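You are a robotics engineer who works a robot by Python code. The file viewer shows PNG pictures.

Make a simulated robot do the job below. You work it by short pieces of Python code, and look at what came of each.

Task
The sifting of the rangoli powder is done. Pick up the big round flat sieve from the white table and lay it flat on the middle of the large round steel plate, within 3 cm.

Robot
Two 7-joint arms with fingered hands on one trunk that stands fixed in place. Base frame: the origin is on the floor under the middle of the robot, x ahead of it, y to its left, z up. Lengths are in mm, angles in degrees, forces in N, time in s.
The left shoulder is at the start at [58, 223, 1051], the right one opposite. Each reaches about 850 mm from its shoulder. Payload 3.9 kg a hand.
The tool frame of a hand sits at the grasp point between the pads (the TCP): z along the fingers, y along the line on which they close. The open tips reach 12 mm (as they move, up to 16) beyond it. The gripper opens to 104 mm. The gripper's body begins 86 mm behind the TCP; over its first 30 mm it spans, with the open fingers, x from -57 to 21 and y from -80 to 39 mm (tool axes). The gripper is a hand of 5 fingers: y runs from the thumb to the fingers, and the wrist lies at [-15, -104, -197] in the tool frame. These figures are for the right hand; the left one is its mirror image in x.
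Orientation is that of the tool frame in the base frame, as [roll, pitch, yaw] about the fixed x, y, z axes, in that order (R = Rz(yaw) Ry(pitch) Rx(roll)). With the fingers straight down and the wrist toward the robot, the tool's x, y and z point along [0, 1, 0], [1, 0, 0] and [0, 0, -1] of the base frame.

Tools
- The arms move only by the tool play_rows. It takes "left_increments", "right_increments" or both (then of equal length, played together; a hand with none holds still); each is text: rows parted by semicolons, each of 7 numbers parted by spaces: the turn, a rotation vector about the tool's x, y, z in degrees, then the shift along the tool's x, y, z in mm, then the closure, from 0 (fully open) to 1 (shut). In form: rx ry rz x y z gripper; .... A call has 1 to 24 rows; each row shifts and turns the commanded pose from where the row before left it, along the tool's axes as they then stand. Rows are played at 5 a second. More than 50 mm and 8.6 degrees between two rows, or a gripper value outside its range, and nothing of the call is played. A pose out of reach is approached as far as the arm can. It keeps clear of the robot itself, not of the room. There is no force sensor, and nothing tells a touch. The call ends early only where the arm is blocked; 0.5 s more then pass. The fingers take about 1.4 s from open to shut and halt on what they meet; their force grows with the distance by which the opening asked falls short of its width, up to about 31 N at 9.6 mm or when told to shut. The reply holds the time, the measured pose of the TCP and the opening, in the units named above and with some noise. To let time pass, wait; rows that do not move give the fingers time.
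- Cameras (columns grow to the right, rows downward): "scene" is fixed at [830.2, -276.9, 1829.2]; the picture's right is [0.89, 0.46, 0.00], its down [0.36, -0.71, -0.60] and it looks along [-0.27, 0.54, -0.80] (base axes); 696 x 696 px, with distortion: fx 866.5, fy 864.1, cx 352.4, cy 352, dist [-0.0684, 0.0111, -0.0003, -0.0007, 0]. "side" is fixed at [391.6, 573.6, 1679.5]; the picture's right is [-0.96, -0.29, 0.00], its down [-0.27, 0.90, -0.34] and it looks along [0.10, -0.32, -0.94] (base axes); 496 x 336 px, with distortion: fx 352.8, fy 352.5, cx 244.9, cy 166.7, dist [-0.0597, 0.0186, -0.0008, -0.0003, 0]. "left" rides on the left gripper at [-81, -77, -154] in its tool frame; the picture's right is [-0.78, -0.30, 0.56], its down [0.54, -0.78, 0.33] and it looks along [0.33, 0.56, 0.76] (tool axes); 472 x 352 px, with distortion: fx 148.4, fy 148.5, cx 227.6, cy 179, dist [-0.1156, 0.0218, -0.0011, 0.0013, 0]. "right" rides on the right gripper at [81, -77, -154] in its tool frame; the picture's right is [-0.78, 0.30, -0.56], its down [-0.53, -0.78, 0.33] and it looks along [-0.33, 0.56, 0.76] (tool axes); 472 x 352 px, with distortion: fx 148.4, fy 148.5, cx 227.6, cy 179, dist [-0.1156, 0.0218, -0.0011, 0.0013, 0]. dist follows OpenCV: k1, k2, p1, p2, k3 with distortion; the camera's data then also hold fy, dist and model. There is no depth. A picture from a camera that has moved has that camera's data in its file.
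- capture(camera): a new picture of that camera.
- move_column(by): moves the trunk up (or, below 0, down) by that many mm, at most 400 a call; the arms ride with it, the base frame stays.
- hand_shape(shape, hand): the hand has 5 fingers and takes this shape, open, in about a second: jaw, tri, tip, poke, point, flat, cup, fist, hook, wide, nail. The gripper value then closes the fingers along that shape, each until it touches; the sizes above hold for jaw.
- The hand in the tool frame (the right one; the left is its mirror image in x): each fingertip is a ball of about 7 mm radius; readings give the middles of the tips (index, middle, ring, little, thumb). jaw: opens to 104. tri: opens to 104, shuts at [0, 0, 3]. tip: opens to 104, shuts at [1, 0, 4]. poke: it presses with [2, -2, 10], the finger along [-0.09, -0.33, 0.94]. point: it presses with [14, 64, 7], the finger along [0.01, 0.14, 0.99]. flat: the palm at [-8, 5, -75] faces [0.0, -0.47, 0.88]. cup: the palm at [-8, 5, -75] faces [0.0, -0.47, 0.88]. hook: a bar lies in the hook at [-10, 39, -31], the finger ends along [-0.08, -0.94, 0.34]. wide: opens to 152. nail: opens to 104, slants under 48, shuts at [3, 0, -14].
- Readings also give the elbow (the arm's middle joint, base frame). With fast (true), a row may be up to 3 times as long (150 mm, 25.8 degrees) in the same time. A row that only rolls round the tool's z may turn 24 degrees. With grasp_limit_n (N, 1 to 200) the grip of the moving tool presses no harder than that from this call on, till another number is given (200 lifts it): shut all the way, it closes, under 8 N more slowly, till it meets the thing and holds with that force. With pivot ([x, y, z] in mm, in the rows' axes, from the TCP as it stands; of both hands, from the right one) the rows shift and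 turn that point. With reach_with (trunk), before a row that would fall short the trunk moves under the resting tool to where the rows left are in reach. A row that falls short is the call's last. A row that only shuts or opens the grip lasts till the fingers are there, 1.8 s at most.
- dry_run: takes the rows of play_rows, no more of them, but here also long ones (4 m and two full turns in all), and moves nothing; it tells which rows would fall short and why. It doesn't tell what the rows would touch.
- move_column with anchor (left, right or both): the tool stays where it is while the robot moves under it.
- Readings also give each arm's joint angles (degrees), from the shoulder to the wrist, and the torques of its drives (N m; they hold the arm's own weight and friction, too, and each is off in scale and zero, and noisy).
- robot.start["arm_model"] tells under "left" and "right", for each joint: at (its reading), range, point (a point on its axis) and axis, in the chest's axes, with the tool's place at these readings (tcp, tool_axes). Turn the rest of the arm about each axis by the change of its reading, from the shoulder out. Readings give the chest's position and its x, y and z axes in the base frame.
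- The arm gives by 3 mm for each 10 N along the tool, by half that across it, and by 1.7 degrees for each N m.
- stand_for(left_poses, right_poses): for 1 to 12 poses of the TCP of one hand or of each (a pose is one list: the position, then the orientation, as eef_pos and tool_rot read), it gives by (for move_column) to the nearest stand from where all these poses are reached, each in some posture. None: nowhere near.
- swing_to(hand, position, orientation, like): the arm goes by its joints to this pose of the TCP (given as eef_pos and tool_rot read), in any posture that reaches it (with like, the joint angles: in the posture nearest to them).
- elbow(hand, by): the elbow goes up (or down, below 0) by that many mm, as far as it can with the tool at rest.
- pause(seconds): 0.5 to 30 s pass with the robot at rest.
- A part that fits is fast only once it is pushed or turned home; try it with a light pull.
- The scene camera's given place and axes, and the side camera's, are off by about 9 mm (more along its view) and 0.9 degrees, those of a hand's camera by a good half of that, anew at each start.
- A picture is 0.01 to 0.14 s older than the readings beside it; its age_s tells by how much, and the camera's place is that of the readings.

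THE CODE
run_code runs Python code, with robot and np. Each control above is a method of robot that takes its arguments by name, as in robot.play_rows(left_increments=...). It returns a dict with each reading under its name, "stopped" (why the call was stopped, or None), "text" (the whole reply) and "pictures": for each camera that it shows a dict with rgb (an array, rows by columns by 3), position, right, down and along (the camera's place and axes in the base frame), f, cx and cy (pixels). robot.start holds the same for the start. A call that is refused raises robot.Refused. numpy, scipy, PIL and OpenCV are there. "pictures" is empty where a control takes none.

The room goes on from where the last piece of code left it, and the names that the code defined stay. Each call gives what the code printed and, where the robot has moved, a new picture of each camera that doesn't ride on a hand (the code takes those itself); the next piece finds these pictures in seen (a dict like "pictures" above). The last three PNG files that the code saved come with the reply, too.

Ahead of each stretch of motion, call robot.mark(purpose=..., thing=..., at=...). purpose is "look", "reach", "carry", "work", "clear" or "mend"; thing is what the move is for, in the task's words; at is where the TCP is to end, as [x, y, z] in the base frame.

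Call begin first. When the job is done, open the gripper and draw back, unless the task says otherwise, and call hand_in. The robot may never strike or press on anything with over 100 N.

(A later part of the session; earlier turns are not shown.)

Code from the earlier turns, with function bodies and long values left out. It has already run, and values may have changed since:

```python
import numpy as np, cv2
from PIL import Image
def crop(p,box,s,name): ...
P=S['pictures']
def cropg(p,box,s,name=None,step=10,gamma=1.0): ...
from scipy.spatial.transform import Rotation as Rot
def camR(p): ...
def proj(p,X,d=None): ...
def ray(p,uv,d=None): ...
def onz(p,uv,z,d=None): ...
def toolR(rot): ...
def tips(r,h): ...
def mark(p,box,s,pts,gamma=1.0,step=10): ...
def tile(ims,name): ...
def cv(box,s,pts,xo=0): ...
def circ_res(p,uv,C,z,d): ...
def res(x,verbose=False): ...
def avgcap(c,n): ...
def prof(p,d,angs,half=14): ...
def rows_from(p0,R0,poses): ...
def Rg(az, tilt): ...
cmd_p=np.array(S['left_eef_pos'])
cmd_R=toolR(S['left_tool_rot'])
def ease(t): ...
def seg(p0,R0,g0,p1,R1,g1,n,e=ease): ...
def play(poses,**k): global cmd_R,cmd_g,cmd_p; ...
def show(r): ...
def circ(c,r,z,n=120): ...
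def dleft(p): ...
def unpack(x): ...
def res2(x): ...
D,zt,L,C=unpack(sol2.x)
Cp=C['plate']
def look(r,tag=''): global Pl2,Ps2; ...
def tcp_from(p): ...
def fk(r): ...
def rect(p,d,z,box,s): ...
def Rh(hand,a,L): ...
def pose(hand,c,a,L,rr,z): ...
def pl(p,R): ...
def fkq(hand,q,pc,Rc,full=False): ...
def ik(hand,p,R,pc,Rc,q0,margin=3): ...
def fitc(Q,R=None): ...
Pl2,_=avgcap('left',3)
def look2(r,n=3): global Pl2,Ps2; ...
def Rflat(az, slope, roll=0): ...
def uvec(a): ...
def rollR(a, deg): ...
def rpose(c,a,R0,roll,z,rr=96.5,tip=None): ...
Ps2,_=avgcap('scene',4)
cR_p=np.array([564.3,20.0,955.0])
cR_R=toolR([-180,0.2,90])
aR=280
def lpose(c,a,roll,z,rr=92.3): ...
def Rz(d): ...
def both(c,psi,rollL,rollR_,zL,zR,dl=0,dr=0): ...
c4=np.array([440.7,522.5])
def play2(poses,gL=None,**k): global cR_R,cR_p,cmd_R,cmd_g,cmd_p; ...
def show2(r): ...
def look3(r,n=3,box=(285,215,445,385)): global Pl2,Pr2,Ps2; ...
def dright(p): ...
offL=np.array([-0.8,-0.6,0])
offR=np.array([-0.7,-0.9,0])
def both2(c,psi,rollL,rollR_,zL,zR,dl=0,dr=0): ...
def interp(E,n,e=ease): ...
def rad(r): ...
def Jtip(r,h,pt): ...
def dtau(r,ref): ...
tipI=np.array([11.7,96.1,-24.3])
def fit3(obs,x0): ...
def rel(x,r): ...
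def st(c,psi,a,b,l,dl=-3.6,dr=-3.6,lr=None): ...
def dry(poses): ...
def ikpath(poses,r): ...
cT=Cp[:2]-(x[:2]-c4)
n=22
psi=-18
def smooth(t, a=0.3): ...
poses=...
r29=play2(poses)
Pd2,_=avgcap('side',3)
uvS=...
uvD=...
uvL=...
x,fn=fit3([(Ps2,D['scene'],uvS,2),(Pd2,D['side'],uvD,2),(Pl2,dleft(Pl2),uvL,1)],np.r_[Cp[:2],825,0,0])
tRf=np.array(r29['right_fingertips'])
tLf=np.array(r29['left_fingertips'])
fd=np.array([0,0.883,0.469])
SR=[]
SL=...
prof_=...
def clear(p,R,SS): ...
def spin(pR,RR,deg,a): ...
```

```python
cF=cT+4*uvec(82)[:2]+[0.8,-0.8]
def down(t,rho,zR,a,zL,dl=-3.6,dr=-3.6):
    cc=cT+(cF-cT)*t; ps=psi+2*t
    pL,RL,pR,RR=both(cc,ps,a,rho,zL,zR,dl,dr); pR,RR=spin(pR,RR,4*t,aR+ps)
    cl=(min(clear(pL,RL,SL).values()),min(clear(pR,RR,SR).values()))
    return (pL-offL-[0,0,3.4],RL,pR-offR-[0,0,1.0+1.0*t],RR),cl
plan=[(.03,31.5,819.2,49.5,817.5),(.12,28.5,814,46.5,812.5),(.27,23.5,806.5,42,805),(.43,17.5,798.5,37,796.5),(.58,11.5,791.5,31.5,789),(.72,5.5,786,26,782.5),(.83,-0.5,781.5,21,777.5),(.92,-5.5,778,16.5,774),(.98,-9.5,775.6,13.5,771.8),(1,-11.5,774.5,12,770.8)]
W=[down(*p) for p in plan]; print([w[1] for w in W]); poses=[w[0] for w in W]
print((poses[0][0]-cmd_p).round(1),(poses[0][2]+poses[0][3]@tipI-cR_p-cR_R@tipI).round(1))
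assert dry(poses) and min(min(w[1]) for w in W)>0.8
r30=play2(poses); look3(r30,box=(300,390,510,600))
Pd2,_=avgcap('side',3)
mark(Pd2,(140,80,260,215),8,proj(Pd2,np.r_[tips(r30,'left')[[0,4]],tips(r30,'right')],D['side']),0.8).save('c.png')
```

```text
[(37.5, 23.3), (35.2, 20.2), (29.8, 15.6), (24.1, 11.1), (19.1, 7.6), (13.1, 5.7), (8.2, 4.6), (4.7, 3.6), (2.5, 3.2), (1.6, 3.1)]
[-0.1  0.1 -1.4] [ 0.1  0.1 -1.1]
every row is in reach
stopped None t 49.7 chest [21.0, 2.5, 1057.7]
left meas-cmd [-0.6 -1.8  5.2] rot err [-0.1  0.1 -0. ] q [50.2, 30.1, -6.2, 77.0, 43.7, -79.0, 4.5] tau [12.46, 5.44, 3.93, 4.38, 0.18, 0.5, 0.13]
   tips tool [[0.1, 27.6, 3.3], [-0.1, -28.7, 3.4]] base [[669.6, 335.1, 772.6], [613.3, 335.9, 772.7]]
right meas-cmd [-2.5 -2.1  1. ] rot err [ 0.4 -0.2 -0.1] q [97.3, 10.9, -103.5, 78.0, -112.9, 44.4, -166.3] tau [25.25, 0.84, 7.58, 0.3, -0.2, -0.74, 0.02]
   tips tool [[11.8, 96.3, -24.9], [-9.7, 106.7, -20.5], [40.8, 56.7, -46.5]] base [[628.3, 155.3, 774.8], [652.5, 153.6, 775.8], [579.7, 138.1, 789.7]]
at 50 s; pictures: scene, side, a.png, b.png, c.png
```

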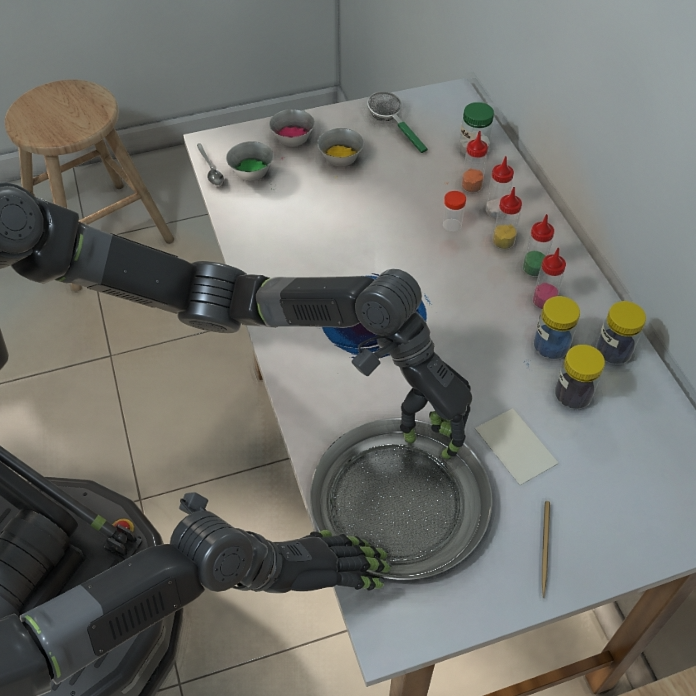

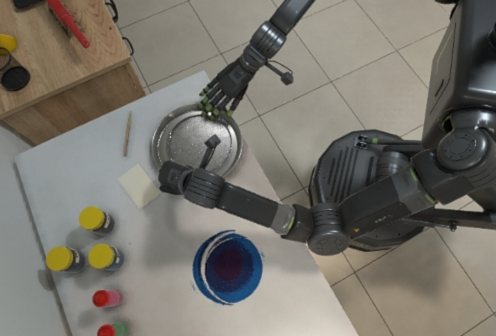

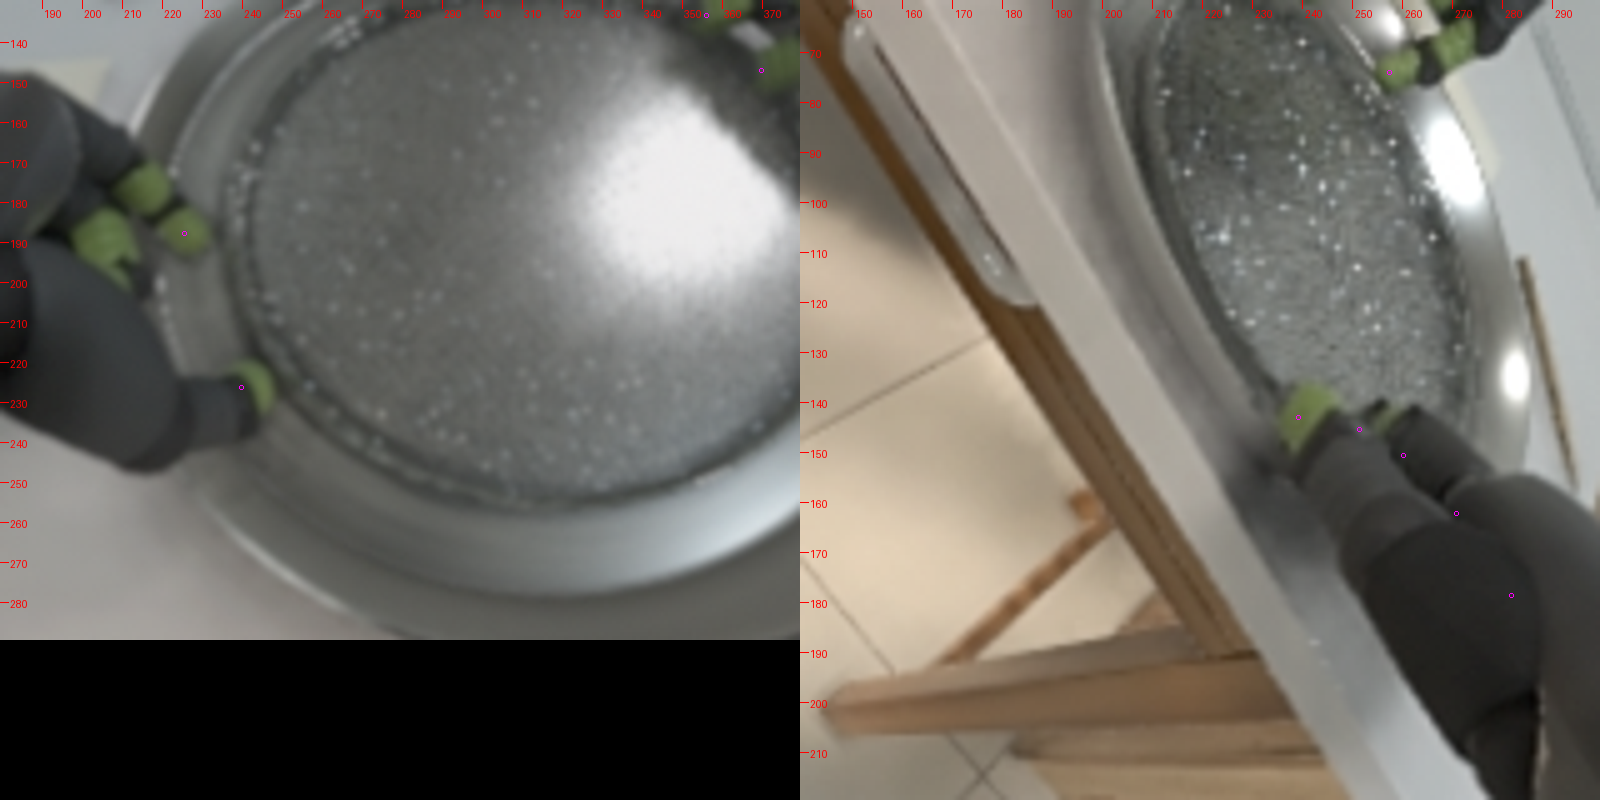

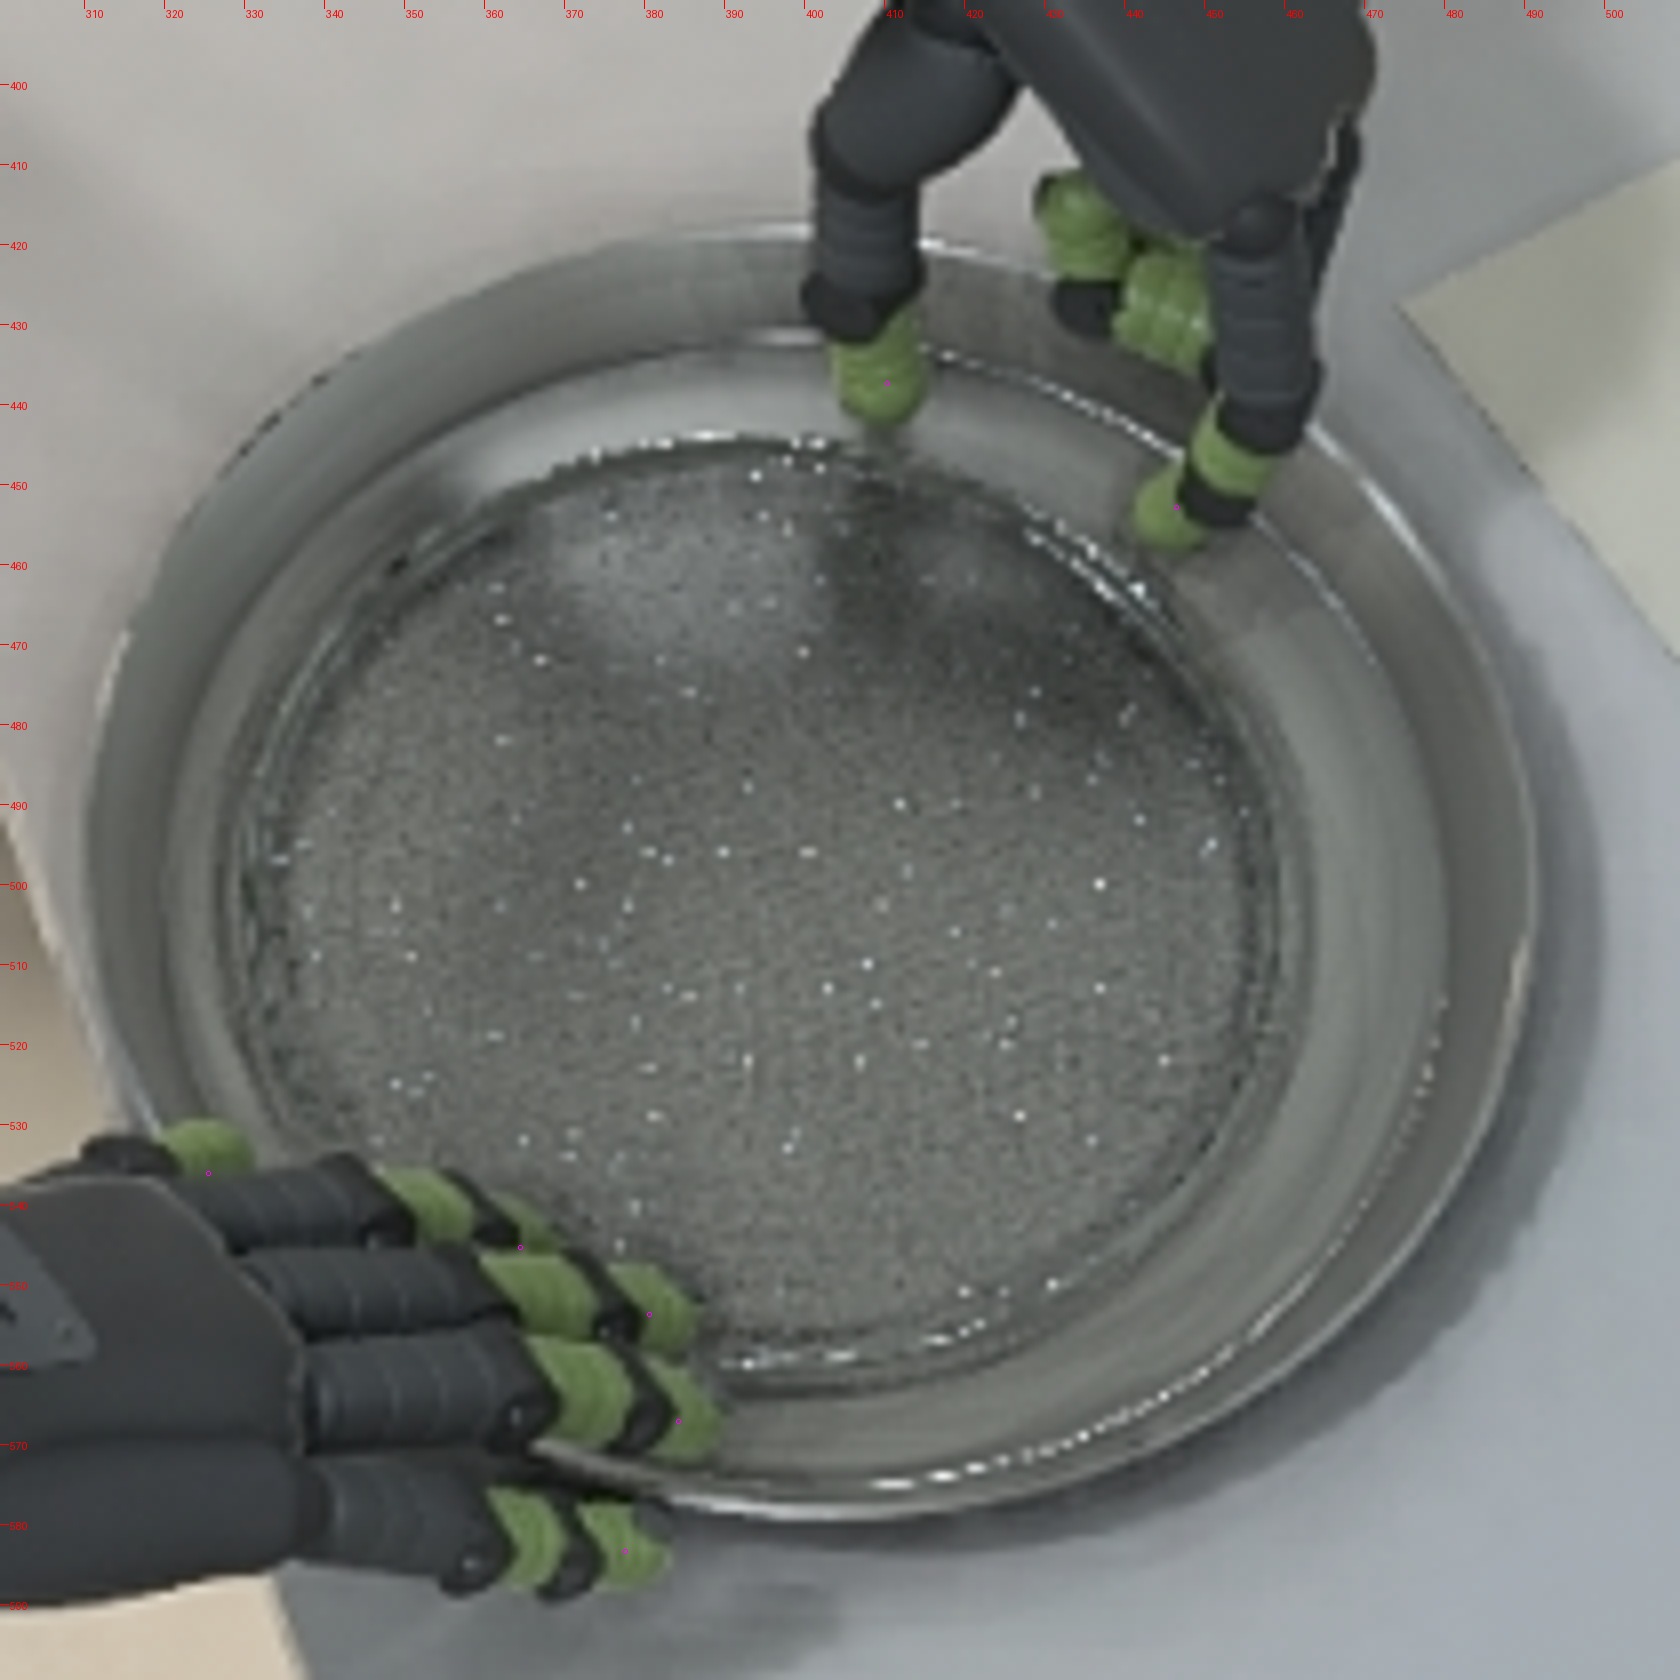

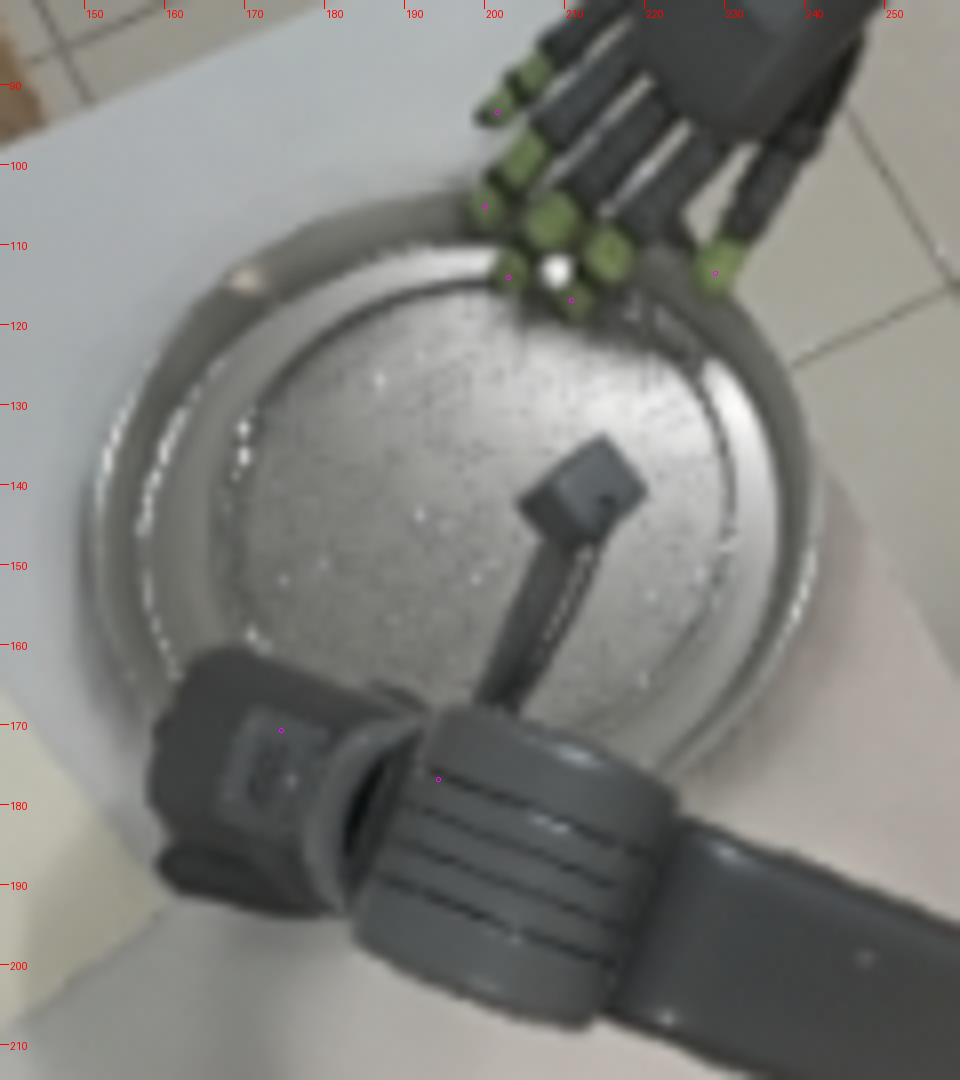

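```python
dL=np.array([-40,50,130.]); dR=np.array([-60,-50,130.])
robot.mark(purpose='clear',thing='big round flat sieve',at=[float(v) for v in cmd_p+dL])
n=8; poses=[]; gs=[]
for t in np.arange(1,n+1)/n:
    v=ease(t); h=ease(max(0,(t-0.2)/0.8))
    poses.append((cmd_p+dL*[h,h,v],cmd_R,cR_p+dR*[h,h,v],cR_R)); gs.append(0.6*(1-max(0,(t-0.3)/0.7)))
assert dry(poses)
r31=play2(poses,gs)
Ps5,_=avgcap('scene',5); Pd5,_=avgcap('side',4)
cropg(Ps5,(300,400,510,600),6,'a.png',gamma=0.8)
tile([rect(Ps5,D['scene'],zt+8,(500,780,100,390),3),rect(Pd5,D['side'],zt+8,(500,780,100,390),3)],'b.png')
tile([Image.fromarray(P['scene']['rgb']),Image.fromarray(Ps5['rgb'])],'c.png')
```

```text
every row is in reach
stopped None t 51.9 chest [21.2, 2.8, 1057.5]
left meas-cmd [-0.6  1.   3.4] rot err [-0.2  0.1 -0. ] q [59.0, 38.6, -1.6, 83.4, 51.0, -95.8, 6.8] tau [14.36, 5.48, 4.03, 3.41, 0.21, 0.66, 0.19]
   tips tool [[0.0, 57.8, 2.0], [0.3, -58.6, 2.3]] base [[659.8, 387.6, 902.1], [543.4, 389.9, 901.9]]
right meas-cmd [-1.5  0.4  2.3] rot err [ 0.3 -0.1 -0.2] q [112.3, 23.9, -98.7, 100.6, -104.4, 55.5, -161.5] tau [24.21, -0.95, 8.21, -1.38, -0.14, -0.59, -0.17]
   tips tool [[11.8, 96.3, -24.9], [-10.3, 106.4, -19.6], [40.8, 56.7, -46.5]] base [[569.3, 107.8, 905.9], [594.1, 105.4, 906.2], [520.8, 90.7, 921.0]]
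at 58 s; pictures: scene, side, a.png, b.png, c.png
```

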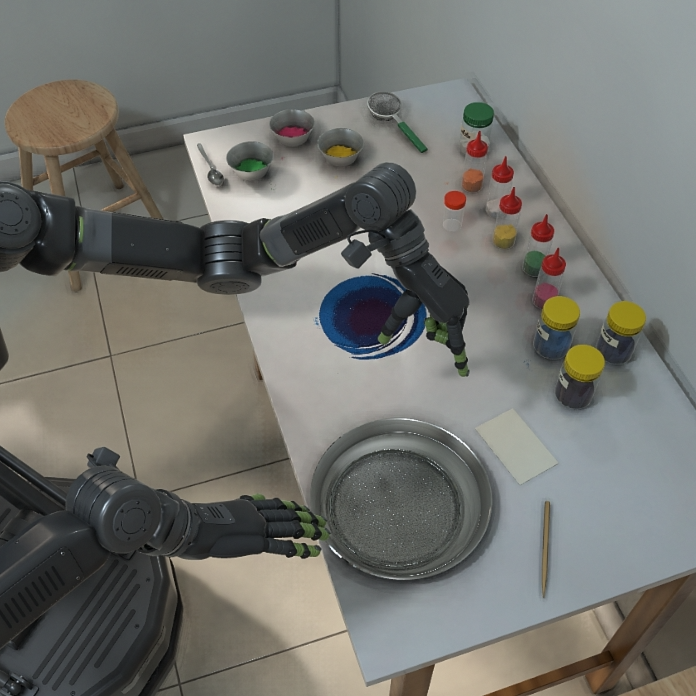

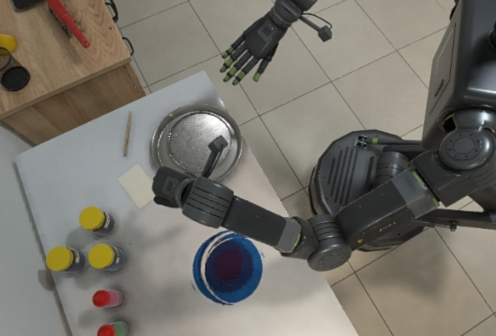

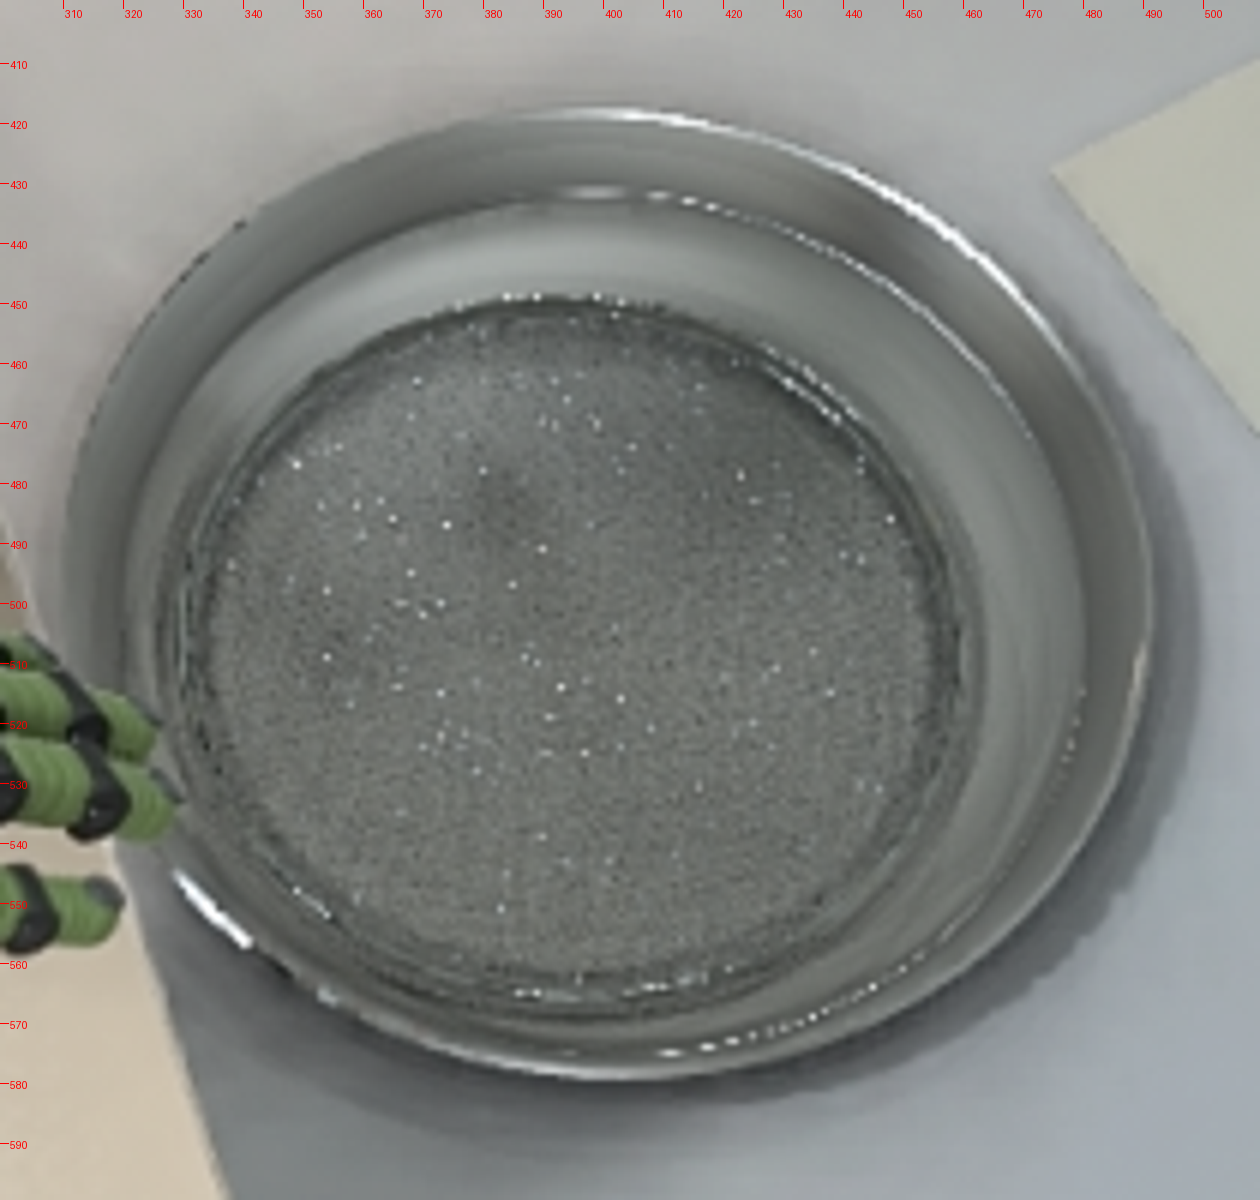

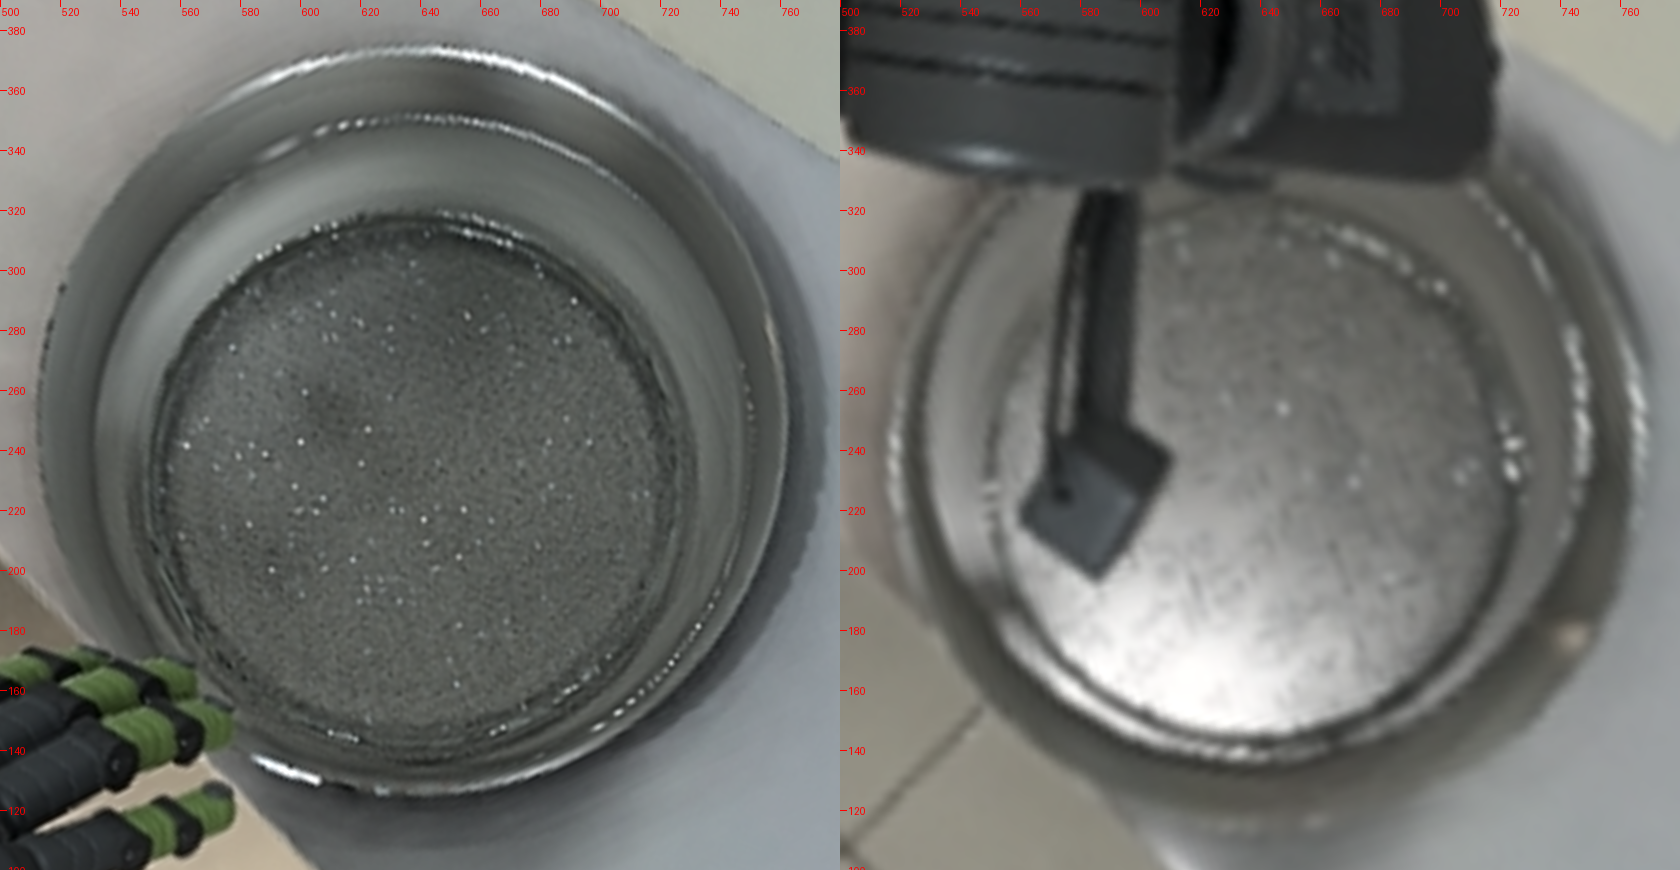

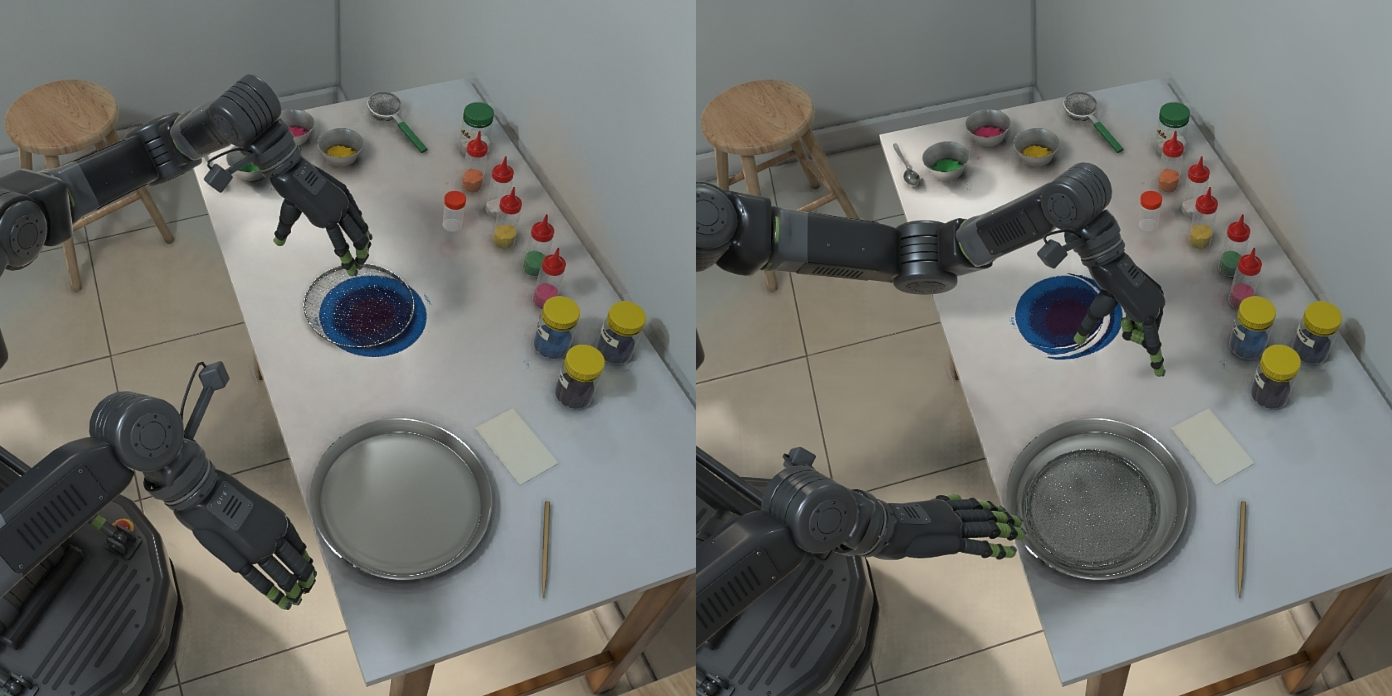

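```python
a0=Ps5['rgbf']
q1,_=avgcap('scene',1)
r32=robot.pause(seconds=2); print(r32['clock'])
q2,_=avgcap('scene',1); q3,_=avgcap('scene',3)
for q in (q1,q2,q3): print(np.abs(q['rgbf']-a0)[445:570,330:462].mean(), np.abs(q['rgbf']-a0)[600:660,420:520].mean())
dd=np.clip(np.abs(q3['rgbf']-a0).mean(2)*8,0,255).astype(np.uint8); Image.fromarray(dd).save('b.png')
cropg(q3,(300,400,510,600),6,'a.png',gamma=0.8)
uv=cv((300,400),6,[(183,610),(195,545),(262,440),(325,372),(460,305),(507,296),(537,296),(597,296),(660,308),(770,347),(830,390),(905,475),(958,620),(945,745),(870,870),(805,935),(730,968),(660,987),(560,997),(520,992),(420,965),(327,914),(297,890),(215,770)])
cf,e=fitc(onz(Ps5,uv,zt+8,D['scene'])[:,:2]); print(cf,e,'offset',cf[:2]-Cp[:2],np.linalg.norm(cf[:2]-Cp[:2]))
```

```text
62.1
0.7663434343434348 0.6595666666666655
0.7708363636363641 0.6588777777777767
0.5769872053872057 0.45069259259259287
[637.12 231.06  88.67] 2.411610821762153 offset [ -1.74 -13.14] 13.257901577505772
at 65 s; pictures: scene, side, b.png, a.png
```

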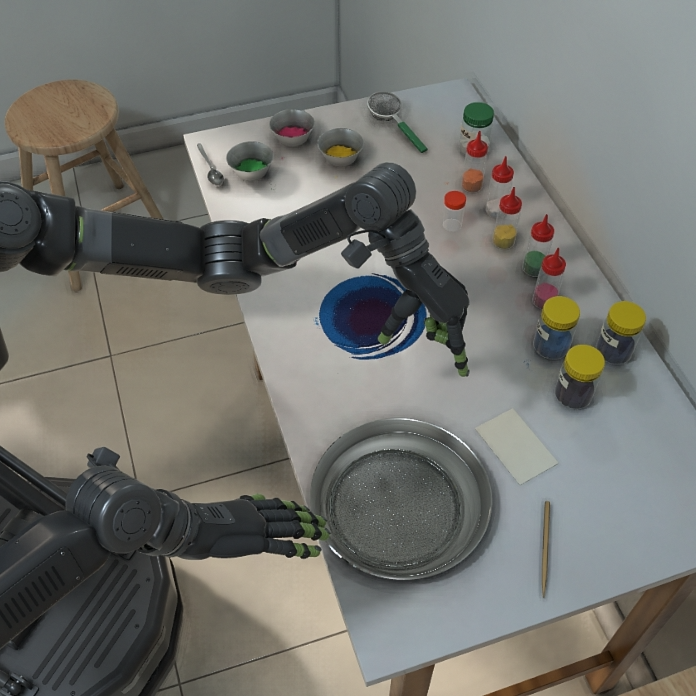

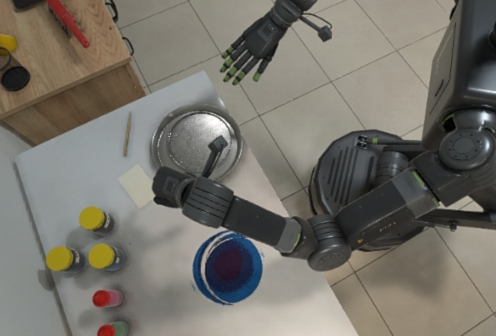

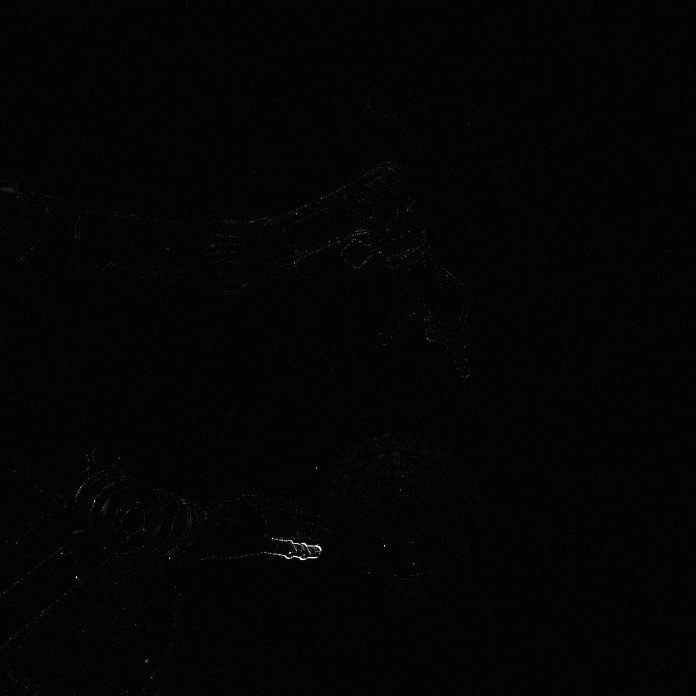

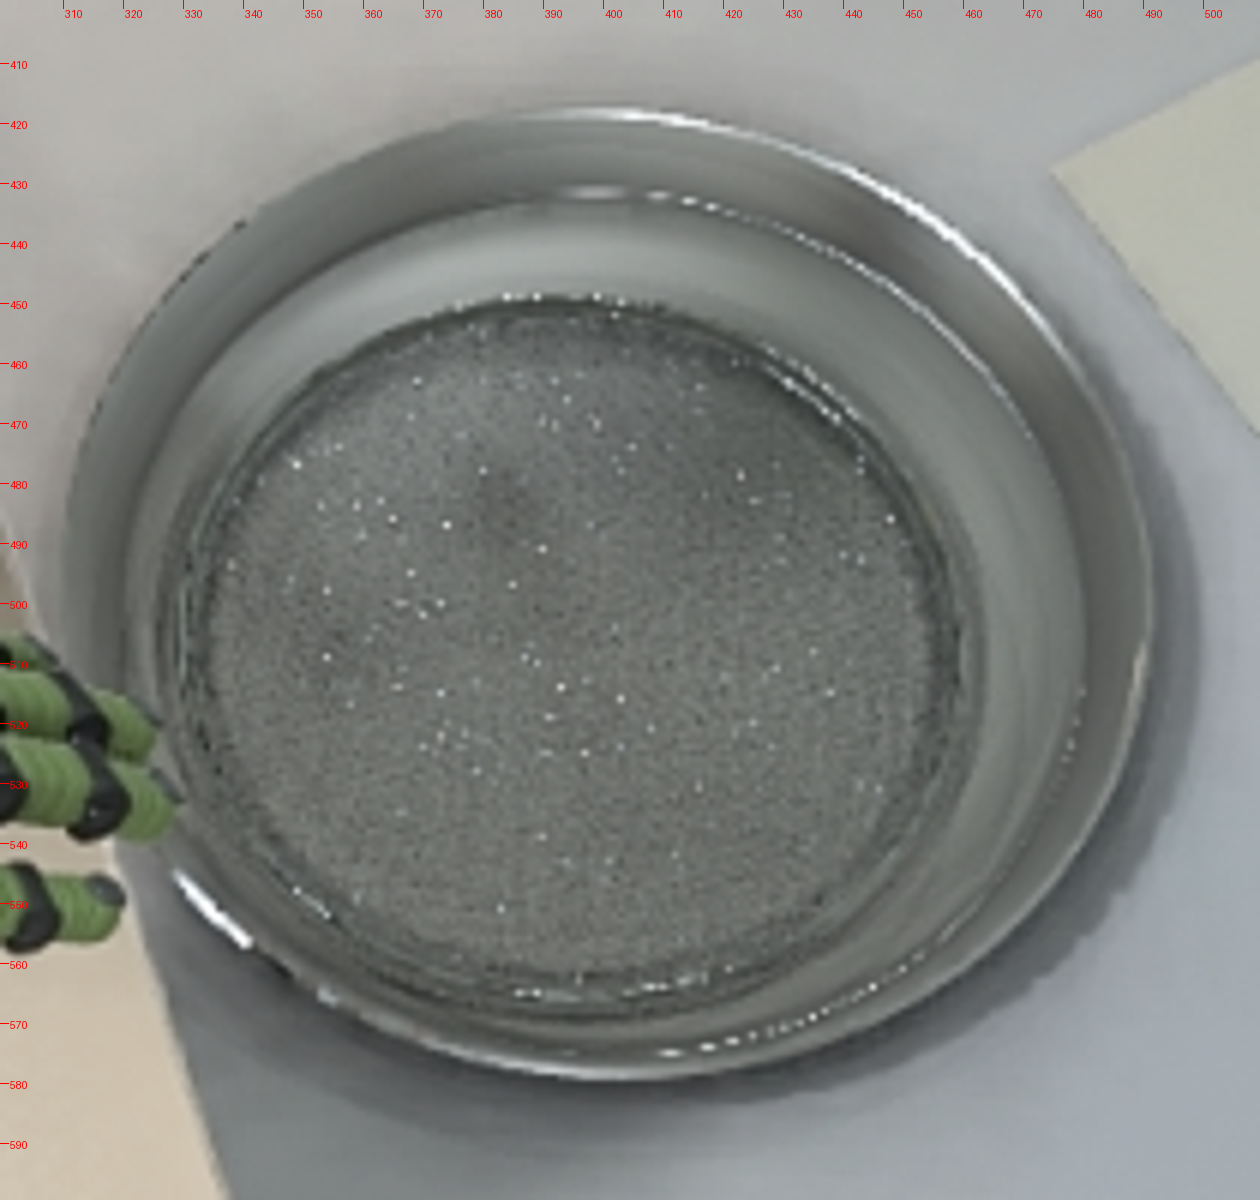

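Request:
hand_in()

```text
Handed in.
```

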